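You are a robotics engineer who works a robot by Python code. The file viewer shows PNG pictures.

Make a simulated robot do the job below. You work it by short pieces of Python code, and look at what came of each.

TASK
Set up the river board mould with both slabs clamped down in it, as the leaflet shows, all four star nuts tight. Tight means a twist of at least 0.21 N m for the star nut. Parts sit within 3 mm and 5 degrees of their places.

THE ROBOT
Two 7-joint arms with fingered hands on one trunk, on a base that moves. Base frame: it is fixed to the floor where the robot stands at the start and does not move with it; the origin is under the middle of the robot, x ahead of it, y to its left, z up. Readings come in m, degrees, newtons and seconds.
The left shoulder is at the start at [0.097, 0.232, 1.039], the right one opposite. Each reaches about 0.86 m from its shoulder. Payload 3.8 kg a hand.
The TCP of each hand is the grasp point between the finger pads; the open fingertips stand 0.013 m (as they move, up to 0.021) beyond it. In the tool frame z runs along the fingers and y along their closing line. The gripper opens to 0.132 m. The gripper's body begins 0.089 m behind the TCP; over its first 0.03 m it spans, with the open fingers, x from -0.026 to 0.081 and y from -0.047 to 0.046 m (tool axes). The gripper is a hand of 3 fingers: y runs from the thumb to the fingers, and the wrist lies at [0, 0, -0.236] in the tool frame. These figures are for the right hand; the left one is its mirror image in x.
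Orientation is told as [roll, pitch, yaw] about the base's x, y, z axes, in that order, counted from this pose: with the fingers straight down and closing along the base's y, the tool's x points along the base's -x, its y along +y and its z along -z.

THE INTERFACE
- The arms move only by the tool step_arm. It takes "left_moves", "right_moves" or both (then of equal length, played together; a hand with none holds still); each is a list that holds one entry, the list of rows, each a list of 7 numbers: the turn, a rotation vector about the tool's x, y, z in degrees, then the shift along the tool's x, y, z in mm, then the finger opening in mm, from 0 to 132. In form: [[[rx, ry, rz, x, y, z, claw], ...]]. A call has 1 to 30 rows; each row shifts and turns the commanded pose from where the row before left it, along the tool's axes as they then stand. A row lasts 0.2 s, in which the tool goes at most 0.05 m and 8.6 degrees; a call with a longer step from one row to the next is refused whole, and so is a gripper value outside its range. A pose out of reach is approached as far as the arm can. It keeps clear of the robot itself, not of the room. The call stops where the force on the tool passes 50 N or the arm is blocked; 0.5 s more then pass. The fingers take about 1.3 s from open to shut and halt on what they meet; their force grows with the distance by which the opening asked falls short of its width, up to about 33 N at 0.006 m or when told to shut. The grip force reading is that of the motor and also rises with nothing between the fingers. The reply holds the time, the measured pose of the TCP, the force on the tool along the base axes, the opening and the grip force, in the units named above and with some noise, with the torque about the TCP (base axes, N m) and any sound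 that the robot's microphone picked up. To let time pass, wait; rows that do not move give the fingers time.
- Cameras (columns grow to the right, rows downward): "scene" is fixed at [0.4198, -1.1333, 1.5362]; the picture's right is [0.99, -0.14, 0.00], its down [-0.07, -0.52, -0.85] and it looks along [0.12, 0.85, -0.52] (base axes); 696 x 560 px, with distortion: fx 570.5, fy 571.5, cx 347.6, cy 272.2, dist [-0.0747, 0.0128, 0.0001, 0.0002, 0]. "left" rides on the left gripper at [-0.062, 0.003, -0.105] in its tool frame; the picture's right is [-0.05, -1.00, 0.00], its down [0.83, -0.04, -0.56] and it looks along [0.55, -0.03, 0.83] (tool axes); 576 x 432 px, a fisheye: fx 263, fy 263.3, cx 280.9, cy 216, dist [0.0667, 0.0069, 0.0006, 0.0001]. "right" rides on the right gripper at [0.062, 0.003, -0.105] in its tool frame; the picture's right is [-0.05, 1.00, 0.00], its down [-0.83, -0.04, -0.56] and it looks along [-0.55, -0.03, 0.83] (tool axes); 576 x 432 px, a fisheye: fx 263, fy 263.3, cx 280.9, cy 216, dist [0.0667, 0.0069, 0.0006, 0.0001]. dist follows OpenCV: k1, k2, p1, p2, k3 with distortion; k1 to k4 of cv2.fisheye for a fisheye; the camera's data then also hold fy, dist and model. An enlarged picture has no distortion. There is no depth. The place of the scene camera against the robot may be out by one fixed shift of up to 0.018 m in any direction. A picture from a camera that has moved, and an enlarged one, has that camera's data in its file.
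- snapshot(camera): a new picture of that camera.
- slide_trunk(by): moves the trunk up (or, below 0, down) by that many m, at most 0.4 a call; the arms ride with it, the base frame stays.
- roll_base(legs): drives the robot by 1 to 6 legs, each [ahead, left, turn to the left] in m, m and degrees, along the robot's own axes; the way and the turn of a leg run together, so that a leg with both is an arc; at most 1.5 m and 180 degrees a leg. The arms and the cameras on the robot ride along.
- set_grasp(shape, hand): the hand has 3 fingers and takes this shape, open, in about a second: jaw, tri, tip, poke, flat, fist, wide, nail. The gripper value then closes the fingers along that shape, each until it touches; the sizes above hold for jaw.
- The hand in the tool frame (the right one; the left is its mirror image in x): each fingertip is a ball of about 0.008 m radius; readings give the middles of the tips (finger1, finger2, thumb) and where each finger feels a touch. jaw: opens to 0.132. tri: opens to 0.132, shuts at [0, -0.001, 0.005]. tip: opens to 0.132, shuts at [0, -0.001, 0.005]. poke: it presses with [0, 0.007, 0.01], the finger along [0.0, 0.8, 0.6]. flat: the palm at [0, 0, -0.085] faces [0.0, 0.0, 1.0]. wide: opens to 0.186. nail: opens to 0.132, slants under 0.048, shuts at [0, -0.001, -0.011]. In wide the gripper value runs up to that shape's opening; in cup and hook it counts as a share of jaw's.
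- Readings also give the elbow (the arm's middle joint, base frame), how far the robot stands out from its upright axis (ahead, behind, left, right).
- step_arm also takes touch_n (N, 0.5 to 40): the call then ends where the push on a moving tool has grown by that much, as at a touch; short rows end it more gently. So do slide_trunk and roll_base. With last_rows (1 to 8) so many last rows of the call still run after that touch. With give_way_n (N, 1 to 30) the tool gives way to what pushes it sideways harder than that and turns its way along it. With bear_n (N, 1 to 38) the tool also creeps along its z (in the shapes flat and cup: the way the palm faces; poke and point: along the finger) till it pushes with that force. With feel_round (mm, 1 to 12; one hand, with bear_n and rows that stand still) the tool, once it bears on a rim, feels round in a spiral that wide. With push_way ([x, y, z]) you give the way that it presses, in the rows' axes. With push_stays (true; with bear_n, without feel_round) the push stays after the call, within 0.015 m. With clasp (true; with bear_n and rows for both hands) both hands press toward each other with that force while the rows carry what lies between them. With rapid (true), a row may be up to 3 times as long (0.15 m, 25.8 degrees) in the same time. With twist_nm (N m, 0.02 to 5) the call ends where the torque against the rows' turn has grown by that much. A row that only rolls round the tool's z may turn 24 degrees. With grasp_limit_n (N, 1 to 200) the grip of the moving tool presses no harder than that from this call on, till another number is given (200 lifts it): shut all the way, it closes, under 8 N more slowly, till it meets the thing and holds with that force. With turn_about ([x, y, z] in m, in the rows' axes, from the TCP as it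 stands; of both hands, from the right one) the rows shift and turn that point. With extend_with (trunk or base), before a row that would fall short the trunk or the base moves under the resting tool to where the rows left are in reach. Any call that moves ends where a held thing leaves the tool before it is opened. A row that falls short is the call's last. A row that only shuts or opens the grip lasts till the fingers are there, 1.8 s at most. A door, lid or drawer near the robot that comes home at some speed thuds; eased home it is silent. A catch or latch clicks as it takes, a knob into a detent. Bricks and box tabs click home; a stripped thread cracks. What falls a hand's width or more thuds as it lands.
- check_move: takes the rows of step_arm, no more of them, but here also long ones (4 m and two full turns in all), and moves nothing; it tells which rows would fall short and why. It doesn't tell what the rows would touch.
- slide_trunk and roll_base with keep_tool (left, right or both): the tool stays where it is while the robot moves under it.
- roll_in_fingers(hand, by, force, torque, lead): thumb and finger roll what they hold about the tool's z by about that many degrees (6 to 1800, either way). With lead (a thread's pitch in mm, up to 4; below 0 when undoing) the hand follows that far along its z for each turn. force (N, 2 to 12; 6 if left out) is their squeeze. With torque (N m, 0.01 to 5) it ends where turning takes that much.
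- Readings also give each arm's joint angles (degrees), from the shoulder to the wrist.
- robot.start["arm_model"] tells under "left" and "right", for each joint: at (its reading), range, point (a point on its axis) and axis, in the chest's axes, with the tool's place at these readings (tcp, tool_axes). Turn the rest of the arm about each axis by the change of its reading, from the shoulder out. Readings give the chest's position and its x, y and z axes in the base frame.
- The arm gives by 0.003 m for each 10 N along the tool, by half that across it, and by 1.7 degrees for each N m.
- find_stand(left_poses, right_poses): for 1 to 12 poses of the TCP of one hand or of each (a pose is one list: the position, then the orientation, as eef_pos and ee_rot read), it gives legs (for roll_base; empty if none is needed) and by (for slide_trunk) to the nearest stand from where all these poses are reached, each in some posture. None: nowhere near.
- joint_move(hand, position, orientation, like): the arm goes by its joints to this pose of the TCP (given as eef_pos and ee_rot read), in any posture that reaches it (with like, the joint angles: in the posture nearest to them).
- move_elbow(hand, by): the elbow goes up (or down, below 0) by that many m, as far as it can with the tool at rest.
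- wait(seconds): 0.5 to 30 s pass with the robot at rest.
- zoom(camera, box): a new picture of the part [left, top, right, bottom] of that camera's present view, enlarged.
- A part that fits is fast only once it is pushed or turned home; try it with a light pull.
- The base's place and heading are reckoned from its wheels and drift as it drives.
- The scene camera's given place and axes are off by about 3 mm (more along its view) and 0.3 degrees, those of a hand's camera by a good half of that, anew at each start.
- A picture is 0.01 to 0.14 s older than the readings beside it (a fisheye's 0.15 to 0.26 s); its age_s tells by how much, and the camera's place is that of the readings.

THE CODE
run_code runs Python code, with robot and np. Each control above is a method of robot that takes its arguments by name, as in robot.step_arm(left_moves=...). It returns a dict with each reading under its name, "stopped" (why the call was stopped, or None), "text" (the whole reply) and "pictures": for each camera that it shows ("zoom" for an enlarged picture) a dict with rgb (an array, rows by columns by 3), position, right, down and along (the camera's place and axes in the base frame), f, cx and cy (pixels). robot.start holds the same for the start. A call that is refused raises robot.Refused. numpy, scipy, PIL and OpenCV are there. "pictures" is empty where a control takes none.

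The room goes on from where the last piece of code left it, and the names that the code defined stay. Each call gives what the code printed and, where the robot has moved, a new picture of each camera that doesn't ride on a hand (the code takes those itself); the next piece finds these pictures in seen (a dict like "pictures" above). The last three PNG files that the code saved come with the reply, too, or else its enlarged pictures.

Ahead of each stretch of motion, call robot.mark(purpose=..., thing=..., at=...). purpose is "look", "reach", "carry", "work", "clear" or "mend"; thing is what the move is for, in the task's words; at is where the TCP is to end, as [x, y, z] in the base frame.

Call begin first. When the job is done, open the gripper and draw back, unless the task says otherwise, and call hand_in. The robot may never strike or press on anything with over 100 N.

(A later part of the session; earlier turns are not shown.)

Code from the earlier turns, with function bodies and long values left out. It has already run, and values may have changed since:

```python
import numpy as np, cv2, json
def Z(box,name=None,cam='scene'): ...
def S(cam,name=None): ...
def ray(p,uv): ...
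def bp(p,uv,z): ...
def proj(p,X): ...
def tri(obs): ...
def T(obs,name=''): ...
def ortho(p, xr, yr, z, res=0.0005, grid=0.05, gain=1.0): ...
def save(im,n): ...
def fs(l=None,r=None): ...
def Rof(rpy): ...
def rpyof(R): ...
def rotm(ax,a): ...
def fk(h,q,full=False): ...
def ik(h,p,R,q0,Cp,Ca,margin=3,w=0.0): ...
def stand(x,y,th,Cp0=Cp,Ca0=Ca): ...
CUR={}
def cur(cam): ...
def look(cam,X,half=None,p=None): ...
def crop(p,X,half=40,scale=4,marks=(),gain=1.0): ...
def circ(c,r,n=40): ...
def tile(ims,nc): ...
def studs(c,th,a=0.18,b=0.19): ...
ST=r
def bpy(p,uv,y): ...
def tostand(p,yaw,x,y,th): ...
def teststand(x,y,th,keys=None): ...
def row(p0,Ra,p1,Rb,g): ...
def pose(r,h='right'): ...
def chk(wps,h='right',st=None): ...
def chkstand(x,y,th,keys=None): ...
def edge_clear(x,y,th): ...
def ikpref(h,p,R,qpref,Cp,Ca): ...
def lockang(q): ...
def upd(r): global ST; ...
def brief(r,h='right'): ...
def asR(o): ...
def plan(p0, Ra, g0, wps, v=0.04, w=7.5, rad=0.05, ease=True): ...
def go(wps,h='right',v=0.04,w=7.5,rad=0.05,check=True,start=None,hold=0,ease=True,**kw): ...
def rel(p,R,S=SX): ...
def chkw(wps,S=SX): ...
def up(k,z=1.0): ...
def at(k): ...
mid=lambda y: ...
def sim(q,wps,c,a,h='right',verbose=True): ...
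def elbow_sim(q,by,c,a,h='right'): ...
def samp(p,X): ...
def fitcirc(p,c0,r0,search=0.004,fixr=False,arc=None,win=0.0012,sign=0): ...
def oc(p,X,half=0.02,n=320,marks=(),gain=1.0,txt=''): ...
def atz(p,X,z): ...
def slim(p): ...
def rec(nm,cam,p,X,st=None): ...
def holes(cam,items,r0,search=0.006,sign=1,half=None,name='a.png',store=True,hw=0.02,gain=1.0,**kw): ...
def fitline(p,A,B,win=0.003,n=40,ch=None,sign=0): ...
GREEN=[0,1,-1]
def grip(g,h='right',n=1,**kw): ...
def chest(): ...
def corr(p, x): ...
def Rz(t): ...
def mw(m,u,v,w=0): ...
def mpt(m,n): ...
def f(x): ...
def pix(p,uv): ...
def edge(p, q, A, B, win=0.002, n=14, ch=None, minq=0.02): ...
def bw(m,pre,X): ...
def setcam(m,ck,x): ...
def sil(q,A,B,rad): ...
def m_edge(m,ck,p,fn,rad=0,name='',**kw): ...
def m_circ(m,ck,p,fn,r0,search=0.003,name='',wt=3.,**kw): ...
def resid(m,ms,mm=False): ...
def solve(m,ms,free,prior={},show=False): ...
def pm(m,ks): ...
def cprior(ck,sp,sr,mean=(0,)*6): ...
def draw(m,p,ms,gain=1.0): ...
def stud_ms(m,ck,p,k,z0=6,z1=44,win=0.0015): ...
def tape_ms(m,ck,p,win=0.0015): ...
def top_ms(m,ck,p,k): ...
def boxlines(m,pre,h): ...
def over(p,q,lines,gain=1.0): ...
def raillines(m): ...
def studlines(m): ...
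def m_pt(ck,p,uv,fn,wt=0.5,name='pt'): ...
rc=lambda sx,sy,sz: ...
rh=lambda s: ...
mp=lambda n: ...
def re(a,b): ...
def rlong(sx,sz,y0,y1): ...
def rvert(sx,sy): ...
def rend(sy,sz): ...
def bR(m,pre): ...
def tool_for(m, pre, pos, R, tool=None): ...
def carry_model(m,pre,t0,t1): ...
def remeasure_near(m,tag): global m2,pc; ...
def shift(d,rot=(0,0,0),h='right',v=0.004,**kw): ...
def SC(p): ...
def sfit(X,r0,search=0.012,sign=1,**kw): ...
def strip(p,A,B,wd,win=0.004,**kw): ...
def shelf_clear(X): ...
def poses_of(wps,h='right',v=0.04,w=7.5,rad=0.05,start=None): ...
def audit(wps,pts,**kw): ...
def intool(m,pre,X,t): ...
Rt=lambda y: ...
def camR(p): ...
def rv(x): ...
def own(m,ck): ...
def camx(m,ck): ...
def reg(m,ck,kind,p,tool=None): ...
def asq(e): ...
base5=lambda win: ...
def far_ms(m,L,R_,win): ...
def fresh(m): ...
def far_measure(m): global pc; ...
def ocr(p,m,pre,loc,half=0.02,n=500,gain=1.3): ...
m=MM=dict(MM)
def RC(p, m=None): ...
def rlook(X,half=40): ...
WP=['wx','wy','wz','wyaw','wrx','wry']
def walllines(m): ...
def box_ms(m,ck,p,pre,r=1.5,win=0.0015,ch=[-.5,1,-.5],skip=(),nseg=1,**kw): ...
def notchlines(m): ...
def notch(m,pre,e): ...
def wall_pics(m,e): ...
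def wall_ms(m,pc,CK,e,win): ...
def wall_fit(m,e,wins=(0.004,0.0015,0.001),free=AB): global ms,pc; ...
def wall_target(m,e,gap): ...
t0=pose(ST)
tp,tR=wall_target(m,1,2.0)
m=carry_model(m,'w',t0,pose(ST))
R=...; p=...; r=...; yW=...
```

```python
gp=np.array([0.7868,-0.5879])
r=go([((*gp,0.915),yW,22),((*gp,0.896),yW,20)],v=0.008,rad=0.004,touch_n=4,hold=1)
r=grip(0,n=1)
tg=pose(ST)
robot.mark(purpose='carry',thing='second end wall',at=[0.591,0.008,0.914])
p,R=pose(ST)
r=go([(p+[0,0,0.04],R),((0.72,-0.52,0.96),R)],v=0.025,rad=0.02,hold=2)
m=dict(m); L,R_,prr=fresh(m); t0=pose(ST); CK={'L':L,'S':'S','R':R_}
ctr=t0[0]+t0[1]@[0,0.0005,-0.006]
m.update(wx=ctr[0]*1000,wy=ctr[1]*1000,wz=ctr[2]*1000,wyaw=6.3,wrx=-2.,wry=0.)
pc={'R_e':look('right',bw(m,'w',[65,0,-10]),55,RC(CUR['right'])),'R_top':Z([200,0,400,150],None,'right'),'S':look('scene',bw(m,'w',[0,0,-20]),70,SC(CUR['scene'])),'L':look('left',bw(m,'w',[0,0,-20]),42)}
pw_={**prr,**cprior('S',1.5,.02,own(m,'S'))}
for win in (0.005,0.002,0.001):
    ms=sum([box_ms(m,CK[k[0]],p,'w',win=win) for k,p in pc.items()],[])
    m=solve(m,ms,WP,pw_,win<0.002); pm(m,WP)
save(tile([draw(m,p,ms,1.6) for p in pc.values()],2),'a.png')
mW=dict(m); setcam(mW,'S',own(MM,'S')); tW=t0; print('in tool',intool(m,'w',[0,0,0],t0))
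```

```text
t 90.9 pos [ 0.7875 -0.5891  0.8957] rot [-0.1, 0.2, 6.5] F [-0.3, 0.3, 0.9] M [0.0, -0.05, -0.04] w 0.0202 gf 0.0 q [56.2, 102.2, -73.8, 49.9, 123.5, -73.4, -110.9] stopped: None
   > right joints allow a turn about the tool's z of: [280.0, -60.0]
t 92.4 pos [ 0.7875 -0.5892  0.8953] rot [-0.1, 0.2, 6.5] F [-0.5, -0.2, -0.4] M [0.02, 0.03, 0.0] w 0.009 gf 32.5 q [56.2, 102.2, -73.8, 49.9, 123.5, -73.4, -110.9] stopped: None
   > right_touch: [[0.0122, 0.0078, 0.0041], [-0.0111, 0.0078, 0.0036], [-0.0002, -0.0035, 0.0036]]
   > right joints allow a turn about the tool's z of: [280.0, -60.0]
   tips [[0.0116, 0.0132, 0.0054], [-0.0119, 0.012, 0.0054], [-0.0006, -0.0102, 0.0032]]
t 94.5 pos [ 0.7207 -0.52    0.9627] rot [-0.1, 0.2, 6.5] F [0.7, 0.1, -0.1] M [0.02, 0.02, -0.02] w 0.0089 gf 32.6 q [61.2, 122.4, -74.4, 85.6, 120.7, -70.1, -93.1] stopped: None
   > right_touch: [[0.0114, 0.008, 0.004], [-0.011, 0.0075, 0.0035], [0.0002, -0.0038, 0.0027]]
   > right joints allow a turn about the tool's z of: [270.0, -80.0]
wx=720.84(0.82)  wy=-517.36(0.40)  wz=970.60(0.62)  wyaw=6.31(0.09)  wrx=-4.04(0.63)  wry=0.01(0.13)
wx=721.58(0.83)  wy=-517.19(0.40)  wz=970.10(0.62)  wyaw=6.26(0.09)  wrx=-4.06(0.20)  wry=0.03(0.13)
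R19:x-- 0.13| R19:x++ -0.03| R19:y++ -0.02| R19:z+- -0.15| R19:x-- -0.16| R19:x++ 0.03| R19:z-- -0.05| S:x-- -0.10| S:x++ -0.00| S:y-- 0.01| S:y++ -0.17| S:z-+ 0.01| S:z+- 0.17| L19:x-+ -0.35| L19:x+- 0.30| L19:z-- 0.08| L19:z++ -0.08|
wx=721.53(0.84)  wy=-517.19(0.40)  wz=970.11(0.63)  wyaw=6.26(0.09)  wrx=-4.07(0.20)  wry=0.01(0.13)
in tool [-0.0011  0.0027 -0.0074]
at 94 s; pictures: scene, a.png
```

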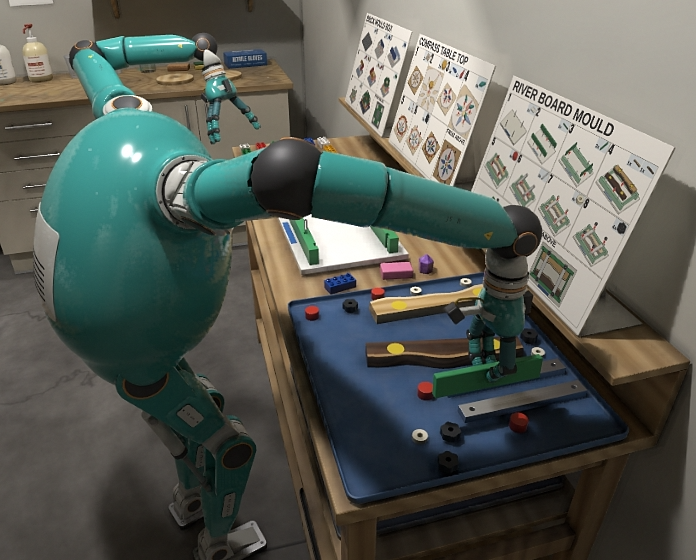

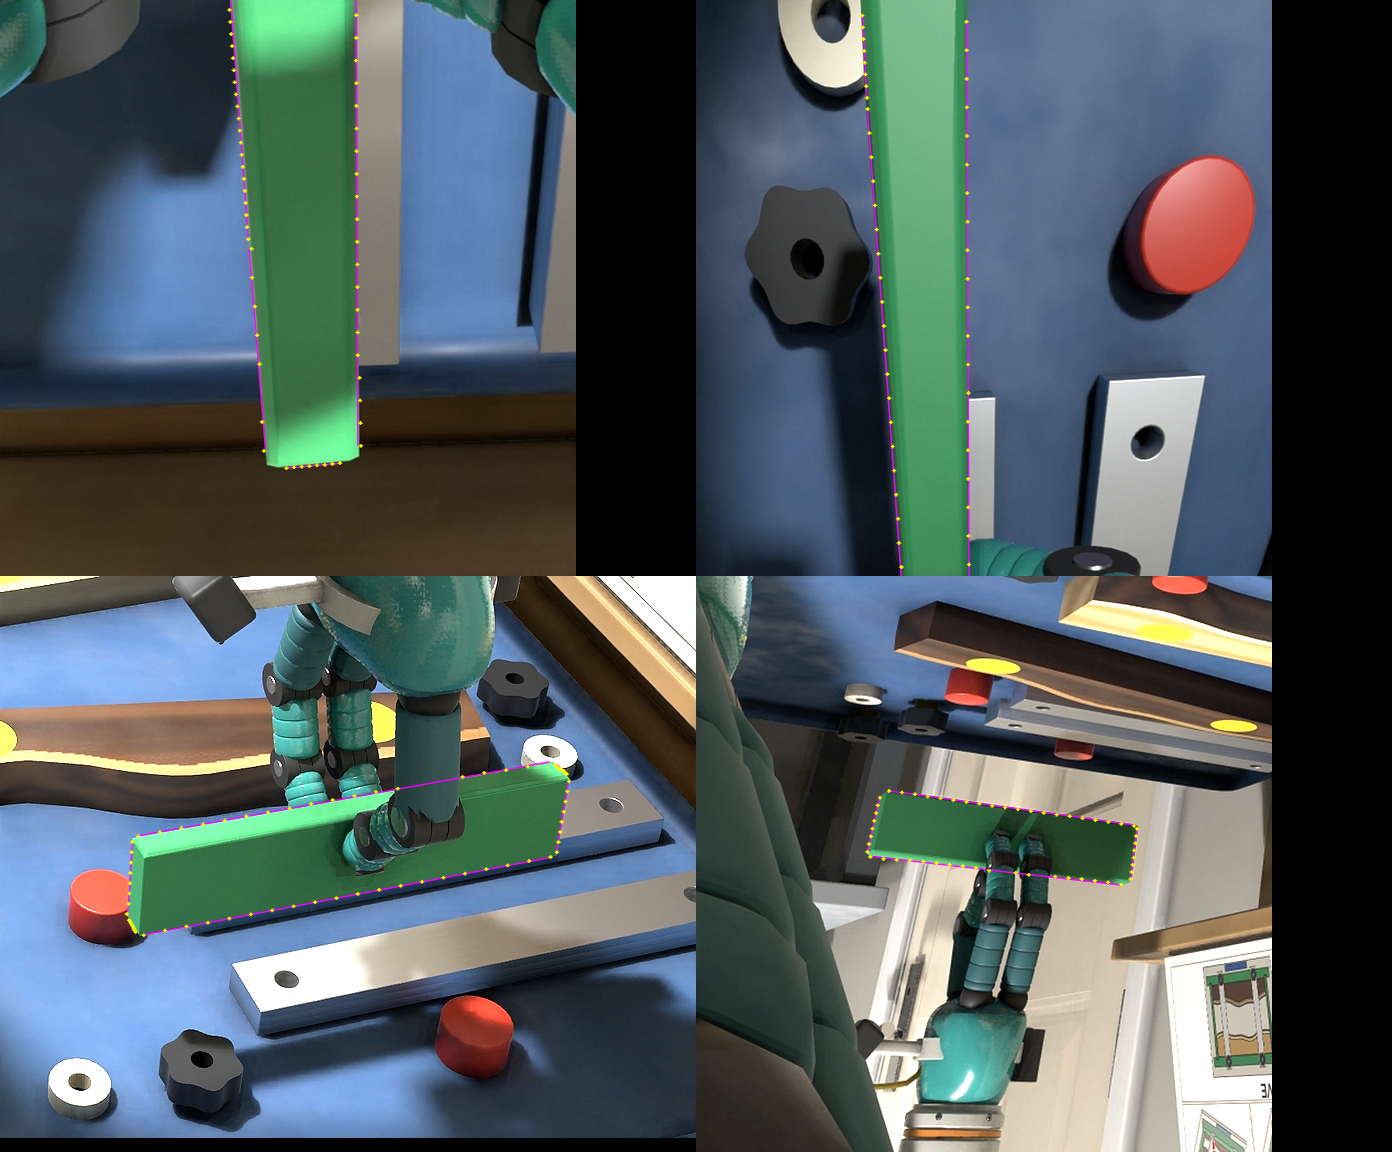

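```python
tp,tR=wall_target(mW,-1,4.5); print(tp,rpyof(tR))
r=go([((0.63,-0.22,0.985),tR),(tp+[0,0,0.028],tR),(tp,tR)],v=0.04,rad=[0.1,0.02],hold=3)
m=wall_fit(carry_model(mW,'w',tW,pose(ST)),-1)
```

```text
[0.5901 0.0067 0.9565] [3.965  0.1676 8.132 ]
t 98.3 pos [0.5884 0.0055 0.9544] rot [4.1, -0.2, 8.4] F [-0.8, 0.3, -0.8] M [0.03, -0.01, 0.0] w 0.0089 gf 32.6 q [86.5, 61.8, -56.9, 120.6, 91.4, -93.2, 5.6] stopped: None
   > right_touch: [[0.0121, 0.0073, 0.0039], [-0.0111, 0.0071, 0.0039], [-0.0006, -0.0037, 0.0031]]
   > right joints allow a turn about the tool's z of: [160.0, -170.0]
L20:x-+ -0.23| L20:x+- 0.18| L20:y-- -0.26| L20:z-- 0.07| L20:x-+ 0.09| L20:x+- 0.12| L20:y-+ -0.17| L20:z-+ 0.08| L20:x-+ -0.16| L20:x+- 0.17| L20:y++ -0.34| L20:z++ -0.12| L20:x-+ 0.00| L20:x+- 0.08| L20:z-+ -0.01| R20:x-- -0.11| R20:x++ 0.03| R20:y++ 0.03| R20:z+- 0.09| R20:x-+ -0.00| R20:x+- 0.04| R20:y-+ -0.09| R20:z-+ 0.00| S:x-- -0.26| S:y-- 0.14| S:z-+ 0.29| S:z+- -0.22| S:x-+ -0.15| S:x+- 0.21| S:y-- 0.15| S:z-- -0.00| S:x+- 0.22| S:y-- 0.21| S:z-- -0.10| R20:x-- 0.11| R20:x++ -0.08| R20:z-- 0.00| R20:x-- 0.07| R20:y-+ 0.04| R20:z-- -0.06| R20:x-+ -0.02| R20:x-- -0.01| R20:x++ -0.14| L20:x-+ -0.18| L20:x+- -0.00| L20:y-+ -0.00| L20:z-+ 0.21| L20:NR+ 0.07| L20:NR- -1.18| R20:FR+ 1.32| R20:FR- -0.20| L20:t0 0.01| L20:t1 0.03| L20:tR -0.04| L20:tL 0.05|
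wx=589.43(0.10)  wy=9.20(0.15)  wz=961.45(0.10)  wyaw=8.32(0.06)  wrx=0.49(0.19)  wry=-0.03(0.08)  Ax=476.18(0.11)  Ay=142.79(0.18)  Ayaw=97.76(0.05)  Bx=665.54(0.30)  By=169.18(0.14)  Byaw=97.92(0.11)
L20.x=-0.56(0.29)  L20.y=0.25(0.33)  L20.z=-0.25(0.37)  L20.a=0.02(0.04)  L20.b=-0.02(0.04)  L20.c=0.04(0.03)  R20.x=1.38(0.20)  R20.y=1.68(0.13)  R20.z=-1.03(0.17)  R20.a=0.04(0.09)  R20.b=-0.01(0.10)  R20.c=-0.05(0.05)
A notch - wall foot (mould axes, mm) [ 0.0988 -1.6031 -1.7881]
B notch - wall foot (mould axes, mm) [ 3.1053 -2.7914 -1.8959]
at 98 s; pictures: scene, a.png, b.png
```

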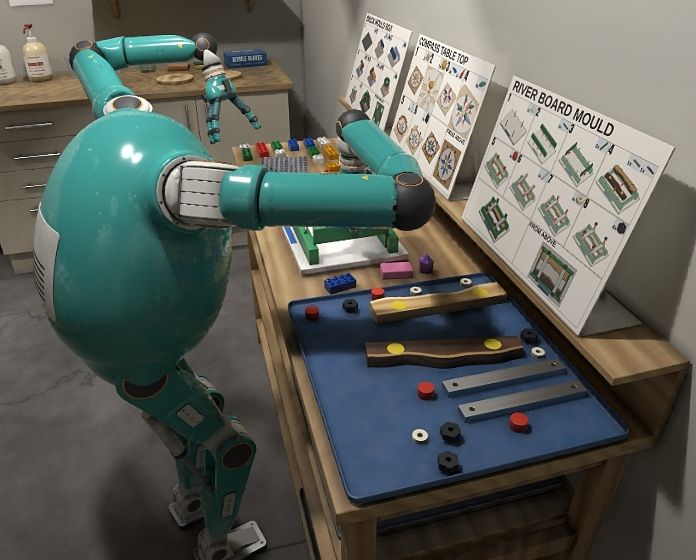

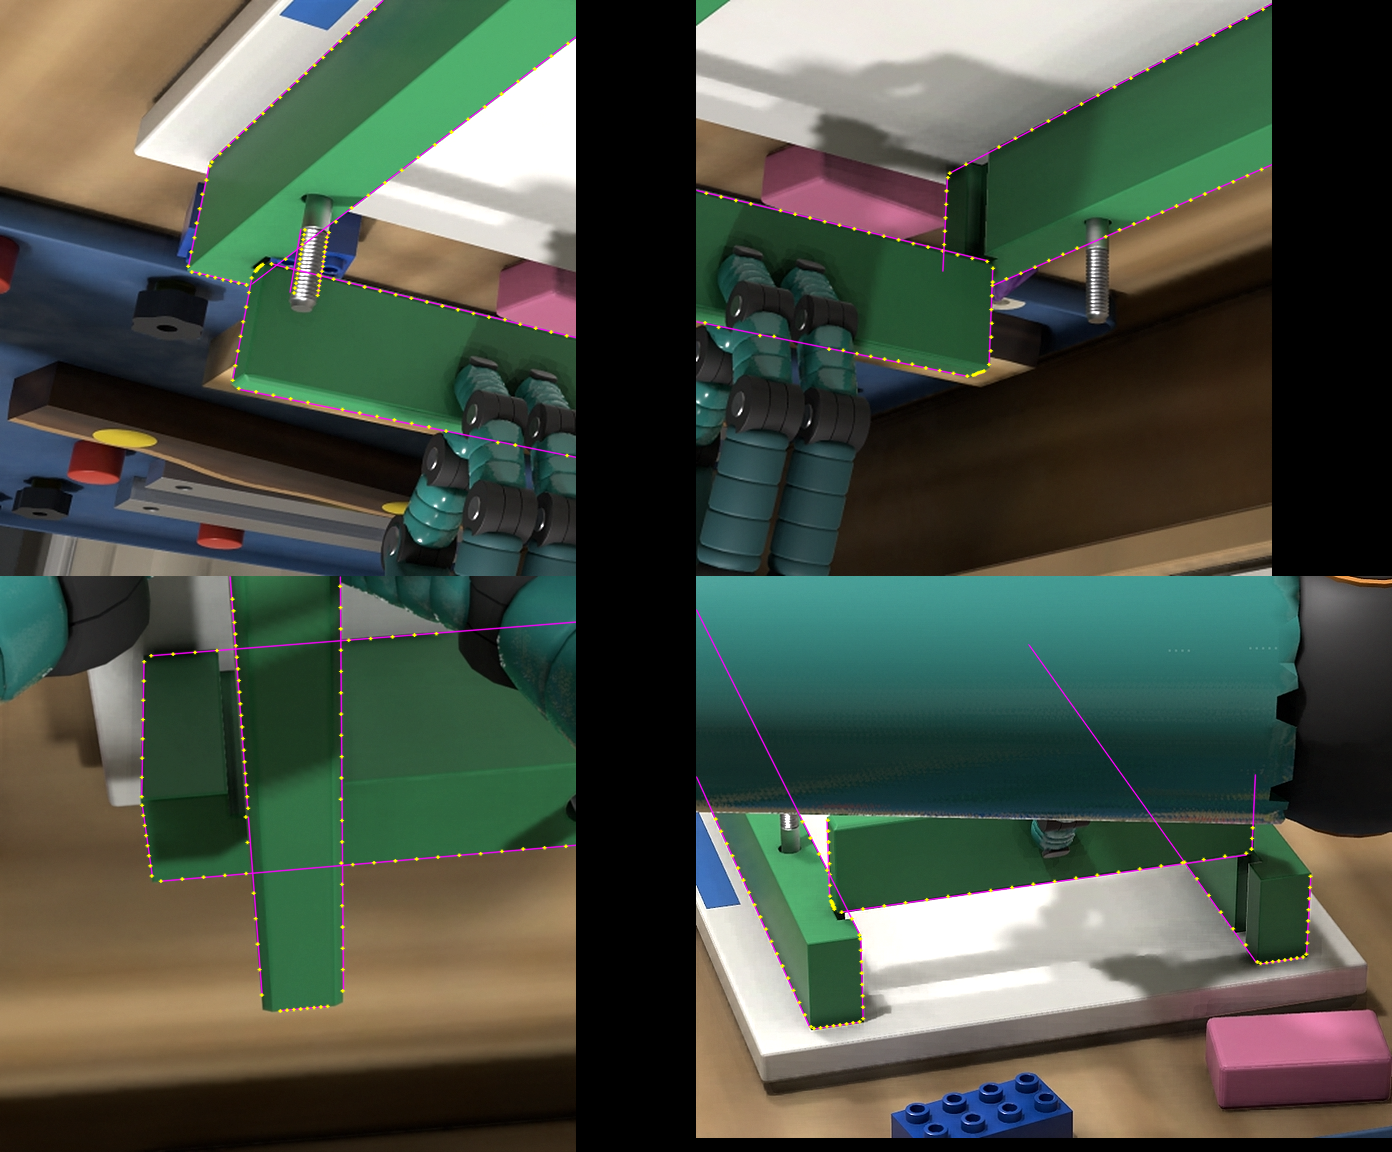

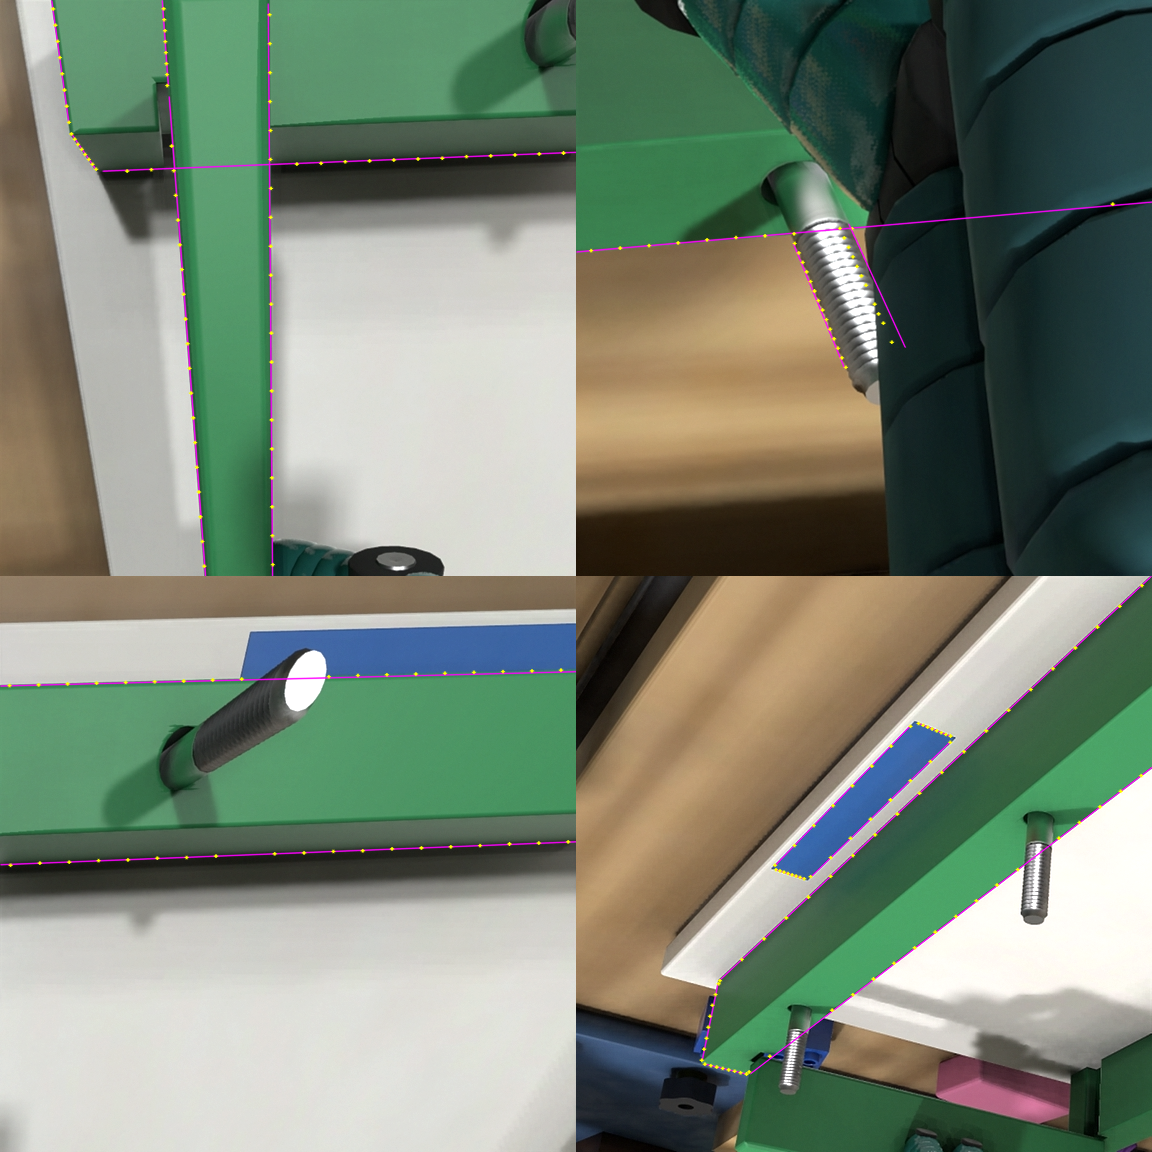

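```python
t0=pose(ST); tp,tR=wall_target(m,-1,1.8); print(tp,rpyof(tR))
r=go([(tp,tR)],v=0.002,hold=2)
m=wall_fit(carry_model(m,'w',t0,pose(ST)),-1,wins=(0.002,0.001))
save(pc['R_e']['rgb'],'a.png'); save(pc['R_top']['rgb'],'b.png')
```

```text
[0.5902 0.0038 0.9544] [ 3.6135 -0.1647  8.0205]
t 99.2 pos [0.5891 0.0068 0.955 ] rot [3.7, -0.1, 7.9] F [0.9, -0.3, 0.3] M [-0.02, -0.02, -0.03] w 0.009 gf 32.4 q [86.7, 61.6, -57.1, 120.2, 91.6, -93.7, 5.9] stopped: None
   > right_touch: [[0.0114, 0.0069, 0.0037], [-0.0109, 0.007, 0.003], [0.0001, -0.0048, 0.0028]]
   > right joints allow a turn about the tool's z of: [160.0, -170.0]
L21:x-+ -0.27| L21:x+- 0.13| L21:y-- -0.17| L21:z-- 0.23| L21:x-+ 0.04| L21:x+- 0.12| L21:y-+ -0.15| L21:z-+ 0.12| L21:x-+ -0.05| L21:x+- 0.20| L21:y++ -0.26| L21:z++ -0.29| L21:x-+ 0.05| L21:x+- 0.06| L21:z-+ -0.05| R21:x-- 0.14| R21:x++ 0.00| R21:y++ -0.02| R21:z+- -0.03| R21:x-+ -0.00| R21:x+- -0.01| R21:y-+ -0.05| R21:z-+ 0.02| S:x-- -0.42| S:y-- 0.07| S:z-+ 0.27| S:x-+ -0.16| S:x+- 0.20| S:y-- 0.15| S:z-- -0.02| S:x+- 0.12| S:y-- 0.25| S:z-- -0.12| R21:x-- -0.06| R21:x++ -0.00| R21:z-- -0.01| R21:x-- 0.11| R21:y-+ 0.03| R21:z-- -0.03| R21:x-+ 0.03| R21:x-- 0.02| R21:x++ -0.15| L21:x-+ -0.16| L21:x+- 0.02| L21:y-+ 0.01| L21:z-+ 0.21| L21:NR+ -0.02| L21:NR- -1.24| R21:FR+ 1.42| R21:FR- -0.20| L21:t0 0.04| L21:t1 0.03| L21:tR -0.05| L21:tL 0.04|
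wx=590.72(0.11)  wy=8.37(0.15)  wz=961.99(0.10)  wyaw=7.79(0.06)  wrx=-0.03(0.18)  wry=0.10(0.07)  Ax=476.17(0.11)  Ay=142.83(0.18)  Ayaw=97.76(0.05)  Bx=665.72(0.30)  By=169.22(0.14)  Byaw=97.88(0.11)
L21.x=-0.40(0.29)  L21.y=0.02(0.33)  L21.z=-0.31(0.37)  L21.a=0.01(0.04)  L21.b=0.01(0.04)  L21.c=0.02(0.03)  R21.x=1.84(0.20)  R21.y=-0.32(0.13)  R21.z=-1.04(0.17)  R21.a=-0.05(0.09)  R21.b=0.06(0.10)  R21.c=-0.05(0.05)
A notch - wall foot (mould axes, mm) [-0.9762 -1.0366 -2.5368]
B notch - wall foot (mould axes, mm) [ 2.1069 -0.5928 -2.2245]
at 99 s; pictures: scene, a.png, b.png
```

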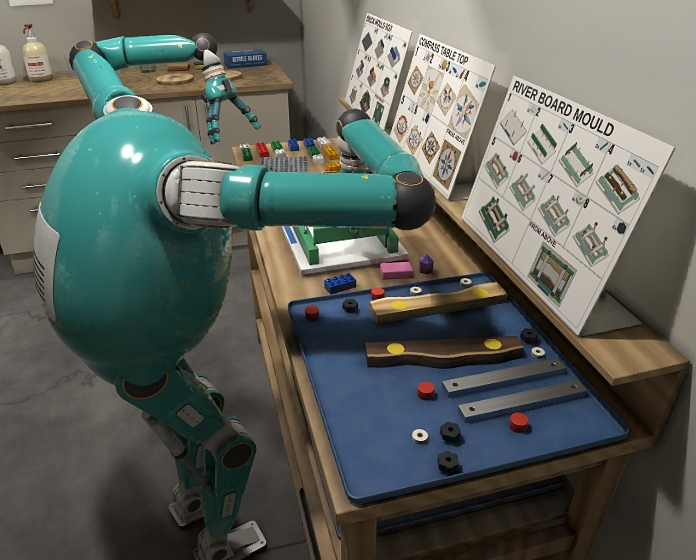

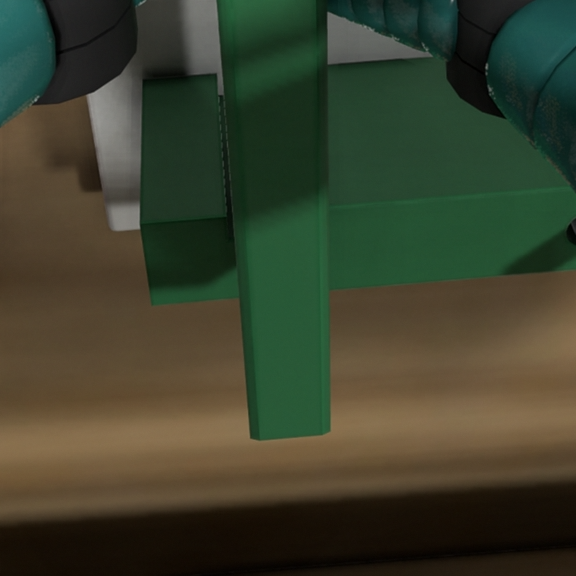

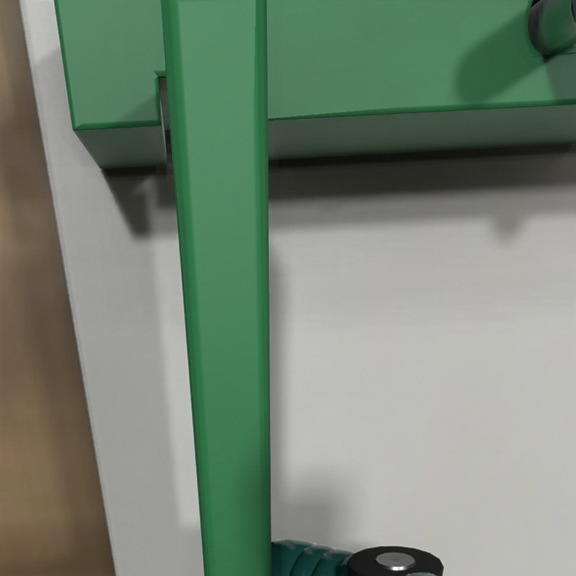

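```python
t0=pose(ST); tp,tR=wall_target(m,-1,1.6); tR=t0[1]; print(tp-t0[0])
r=go([(tp,tR),(tp+[0,0,-0.008],tR)],v=0.0015,rad=0.0003,touch_n=5)
if not r['stopped']:
    p,R=pose(ST); r=go([((p[0],p[1],0.908),R)],v=0.005,touch_n=7,hold=1)
cur('left'); save(look('left',mw(m,0,-140,35),60)['rgb'],'a.png')
cur('scene'); sl=SC(Z([345,270,545,390])); save(ortho(sl,(0.54,0.90),(-0.43,-0.12),0.886,0.0004,grid=0.02,gain=1.2),'b.png')
```

```text
[ 0.0006 -0.0008 -0.0008]
t 101.0 pos [0.5913 0.0042 0.9465] rot [3.7, -0.1, 7.9] F [-0.2, -0.2, -0.4] M [0.0, -0.01, -0.04] w 0.009 gf 32.7 q [85.7, 61.7, -57.5, 120.3, 90.5, -93.0, 5.6] stopped: None
   > right_touch: [[0.0121, 0.0065, 0.0036], [-0.0114, 0.0071, 0.0042], [-0.0005, -0.0049, 0.0027]]
   > right joints allow a turn about the tool's z of: [160.0, -170.0]
t 103.5 pos [0.5915 0.0063 0.9115] rot [3.6, -0.2, 7.9] F [0.2, 0.3, 1.8] M [-0.02, 0.0, 0.03] w 0.009 gf 33.1 q [82.4, 60.6, -59.6, 120.0, 86.0, -90.6, 5.1] stopped: stopped in row 10 (right hand): the force on the tool changed by as much as was asked; the commanded pose now lies on the row's line, as far along as the tool got
   > right_touch: [[0.0124, 0.0071, 0.0038], [-0.0121, 0.0073, 0.0038], [0.0004, -0.005, 0.0038]]
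   > right joints allow a turn about the tool's z of: [170.0, -170.0]
   > stopped in row 10 (right hand): the force on the tool changed by as much as was asked; the commanded pose now lies on the row's line, as far along as the tool got
at 104 s; pictures: scene, a.png, b.png
```

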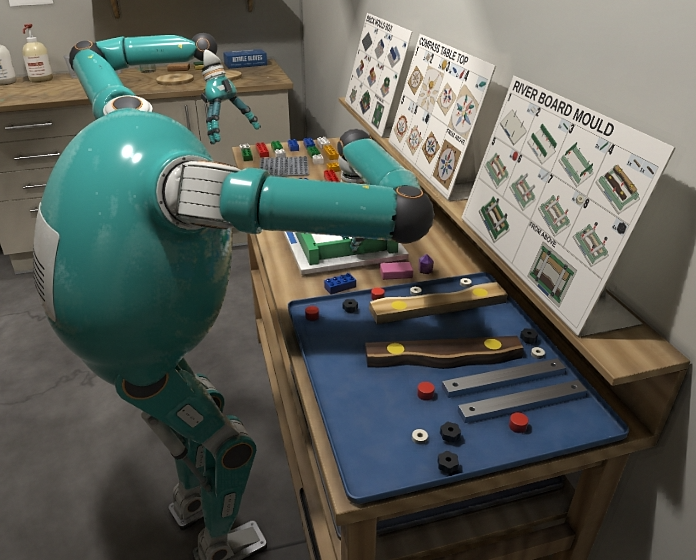

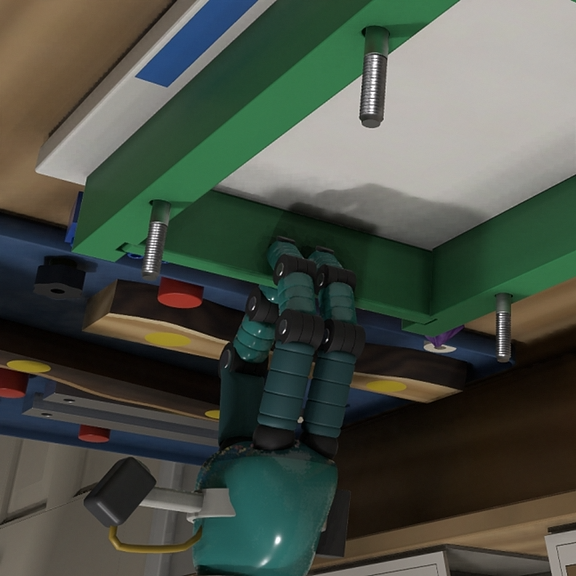

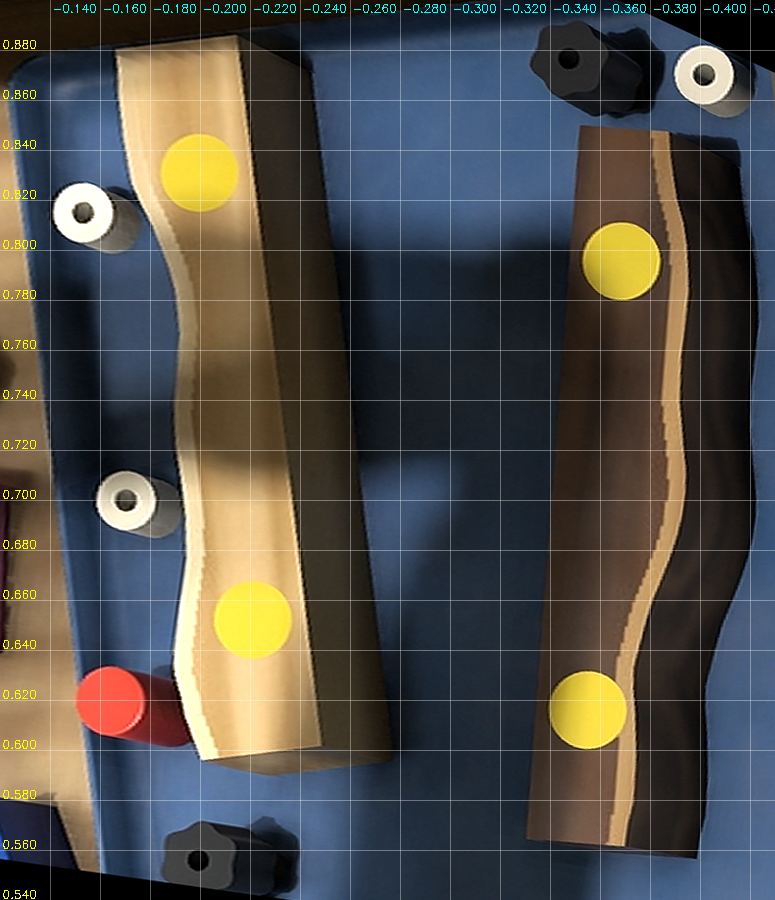

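```python
MM=dict(m); MM.pop('_sd',None)
d1=sfit((0.831,-0.1995,0.886),0.0152,0.004,sign=0); d2=sfit((0.652,-0.221,0.886),0.0152,0.004,sign=0); print(d1[1:],d2[1:])
cL=(d1[1]+d2[1])/2; yL=np.degrees(np.arctan2(*(d1[1]-d2[1])[[1,0]])); print(cL,yL)
p,R=pose(ST)
robot.mark(purpose='clear',thing='second end wall',at=[p[0],p[1],0.96])
grip(24); p,R=pose(ST)
robot.mark(purpose='reach',thing='light slab',at=[cL[0],cL[1],0.882])
r=go([((p[0],p[1],0.975),R,24),((cL[0],cL[1]+0.001,0.965),yL,60),((cL[0],cL[1]+0.001,0.925),yL,60)],v=0.04,rad=[0.025,0.025],hold=2)
cur('right'); pw=RC(Z([150,0,420,320],None,'right'))
save(CUR['right']['rgb'],'a.png')
save(ortho(pw,(0.62,0.90),(-0.27,-0.13),0.886,0.0003,grid=0.02,gain=1.1),'b.png')
```

```text
(array([ 0.8311, -0.1997,  0.886 ]), np.float64(0.015441332025404262), np.float64(0.13486139088094956)) (array([ 0.6524, -0.2213,  0.886 ]), np.float64(0.015291689736345539), np.float64(0.13136974652777197))
[ 0.7417 -0.2105  0.886 ] 6.8861902769226955
t 104.7 pos [0.5915 0.0063 0.911 ] rot [3.7, -0.1, 7.9] F [-0.3, 0.1, 0.0] M [0.01, 0.04, 0.0] w 0.0245 gf 0.0 q [82.3, 60.6, -59.6, 120.1, 85.9, -90.5, 5.1] stopped: None
   > right joints allow a turn about the tool's z of: [170.0, -170.0]
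   tips [[0.0126, 0.0201, 0.0048], [-0.0117, 0.0202, 0.0052], [0.0, -0.0216, 0.0033]]
t 107.4 pos [ 0.7433 -0.2126  0.9239] rot [0.3, 0.1, 7.0] F [-0.2, -0.2, -0.2] M [-0.02, 0.03, -0.01] w 0.0595 gf 0.0 q [68.7, 90.4, -52.7, 103.6, 95.0, -85.3, -39.1] stopped: None
   > right joints allow a turn about the tool's z of: [210.0, -130.0]
at 107 s; pictures: scene, a.png, b.png
```

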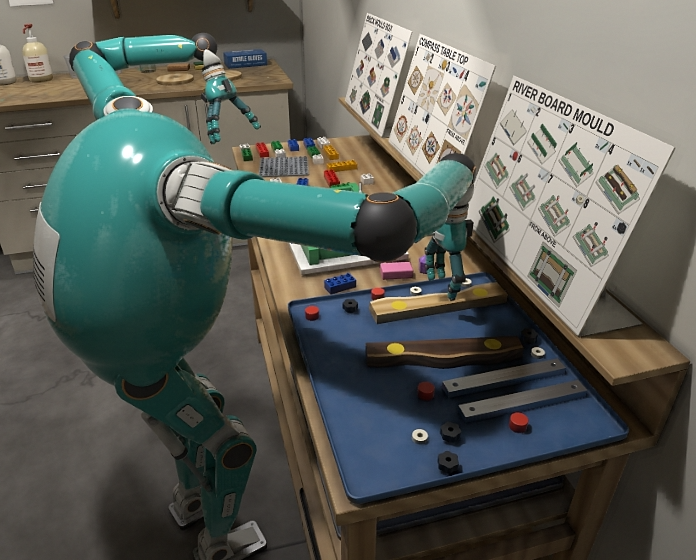

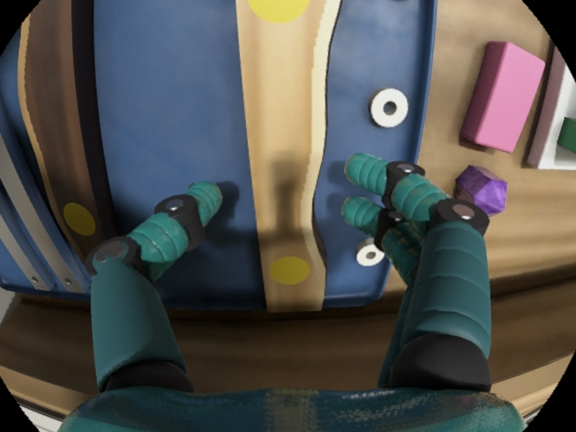

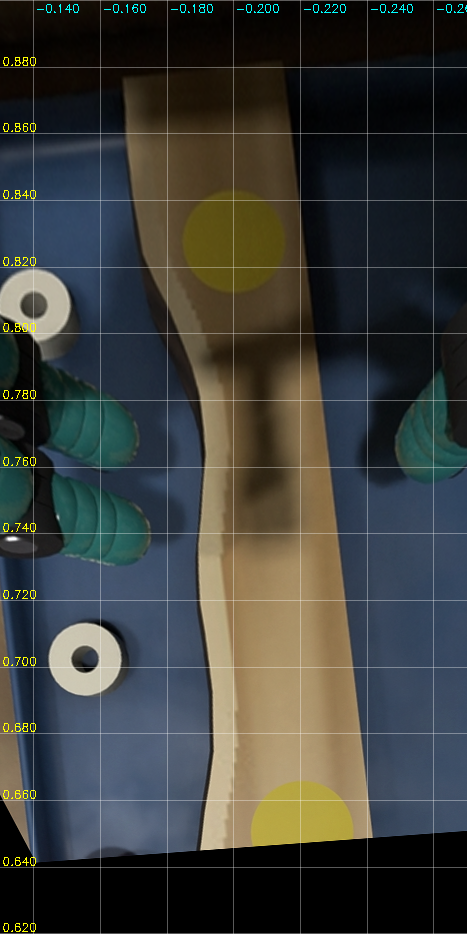

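```python
gp=np.array([0.726,-0.2103])
r=go([((*gp,0.905),yL,58),((*gp,0.883),yL,56)],v=0.01,rad=0.008,touch_n=4,hold=1)
r=grip(0,n=1)
robot.mark(purpose='carry',thing='light slab',at=[0.595,0.147,0.9])
p,R=pose(ST)
r=go([(p+[0,0,0.045],R),((0.64,-0.21,0.945),R)],v=0.025,rad=0.02,hold=2)
m=dict(MM); L,R_,prr=fresh(m); t0=pose(ST); CK={'L':L,'S':'S','R':R_}
# slab frame: origin on the top face midway between the dots, x along the dots, y toward the live edge
ctr=t0[0]+t0[1]@[-0.013,-0.001,-0.003]
m.update(sx=ctr[0]*1000,sy=ctr[1]*1000,sz=ctr[2]*1000,syaw=yL,srx=0.,sry=0.,sL=286.,se=-21.,sH=24.,sr=15.2)
SP=['sx','sy','sz','syaw','srx','sry']
def slablines(m): return [circ(bw(m,'s',[s*90,0,0]),0.0152) for s in(-1,1)]+boxlines(m,'s',(-m['sL']/2,m['sL']/2,m['se'],-m['se'],-m['sH'],0))
pc={'R_e':look('right',bw(m,'s',[100,0,0]),50,RC(CUR['right'])),'R_top':Z([170,0,400,150],None,'right'),'S':look('scene',bw(m,'s',[0,0,-10]),80,SC(CUR['scene'])),'L':look('left',bw(m,'s',[0,0,-10]),60)}
ims=[over(p,corr(p,camx(m,CK[k[0]])),slablines(m),1.2) for k,p in pc.items()]; save(tile(ims,2),'a.png')
```

```text
t 109.8 pos [ 0.7257 -0.2079  0.8849] rot [-0.3, 0.0, 6.7] F [0.4, 0.2, 0.0] M [-0.01, 0.01, 0.0] w 0.0574 gf 0.0 q [64.6, 89.5, -54.2, 107.8, 91.1, -80.5, -34.7] stopped: None
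   > right joints allow a turn about the tool's z of: [200.0, -130.0]
t 111.3 pos [ 0.7258 -0.2081  0.8853] rot [-0.2, 0.0, 6.7] F [0.4, -0.1, 0.6] M [0.08, 0.0, 0.0] w 0.0408 gf 33.2 q [64.6, 89.6, -54.1, 107.8, 91.2, -80.5, -34.8] stopped: None
   > right_touch: [[0.0114, 0.023, 0.0065], [-0.011, 0.0216, 0.0059], [-0.0002, -0.0229, 0.0029]]
   > right joints allow a turn about the tool's z of: [200.0, -130.0]
   tips [[0.0121, 0.0274, 0.0052], [-0.0119, 0.0268, 0.0047], [0.0004, -0.0279, 0.0034]]
t 113.2 pos [ 0.639  -0.2099  0.9448] rot [-0.3, 0.0, 6.7] F [-1.0, 0.6, -1.7] M [-0.02, -0.02, 0.01] w 0.0402 gf 32.9 q [65.2, 101.8, -48.5, 127.8, 99.1, -81.4, -24.0] stopped: None
   > right_touch: [[0.0113, 0.023, 0.0067], [-0.0116, 0.0213, 0.0062], [-0.0002, -0.0232, 0.0029]]
   > right joints allow a turn about the tool's z of: [190.0, -140.0]
at 113 s; pictures: scene, a.png
```

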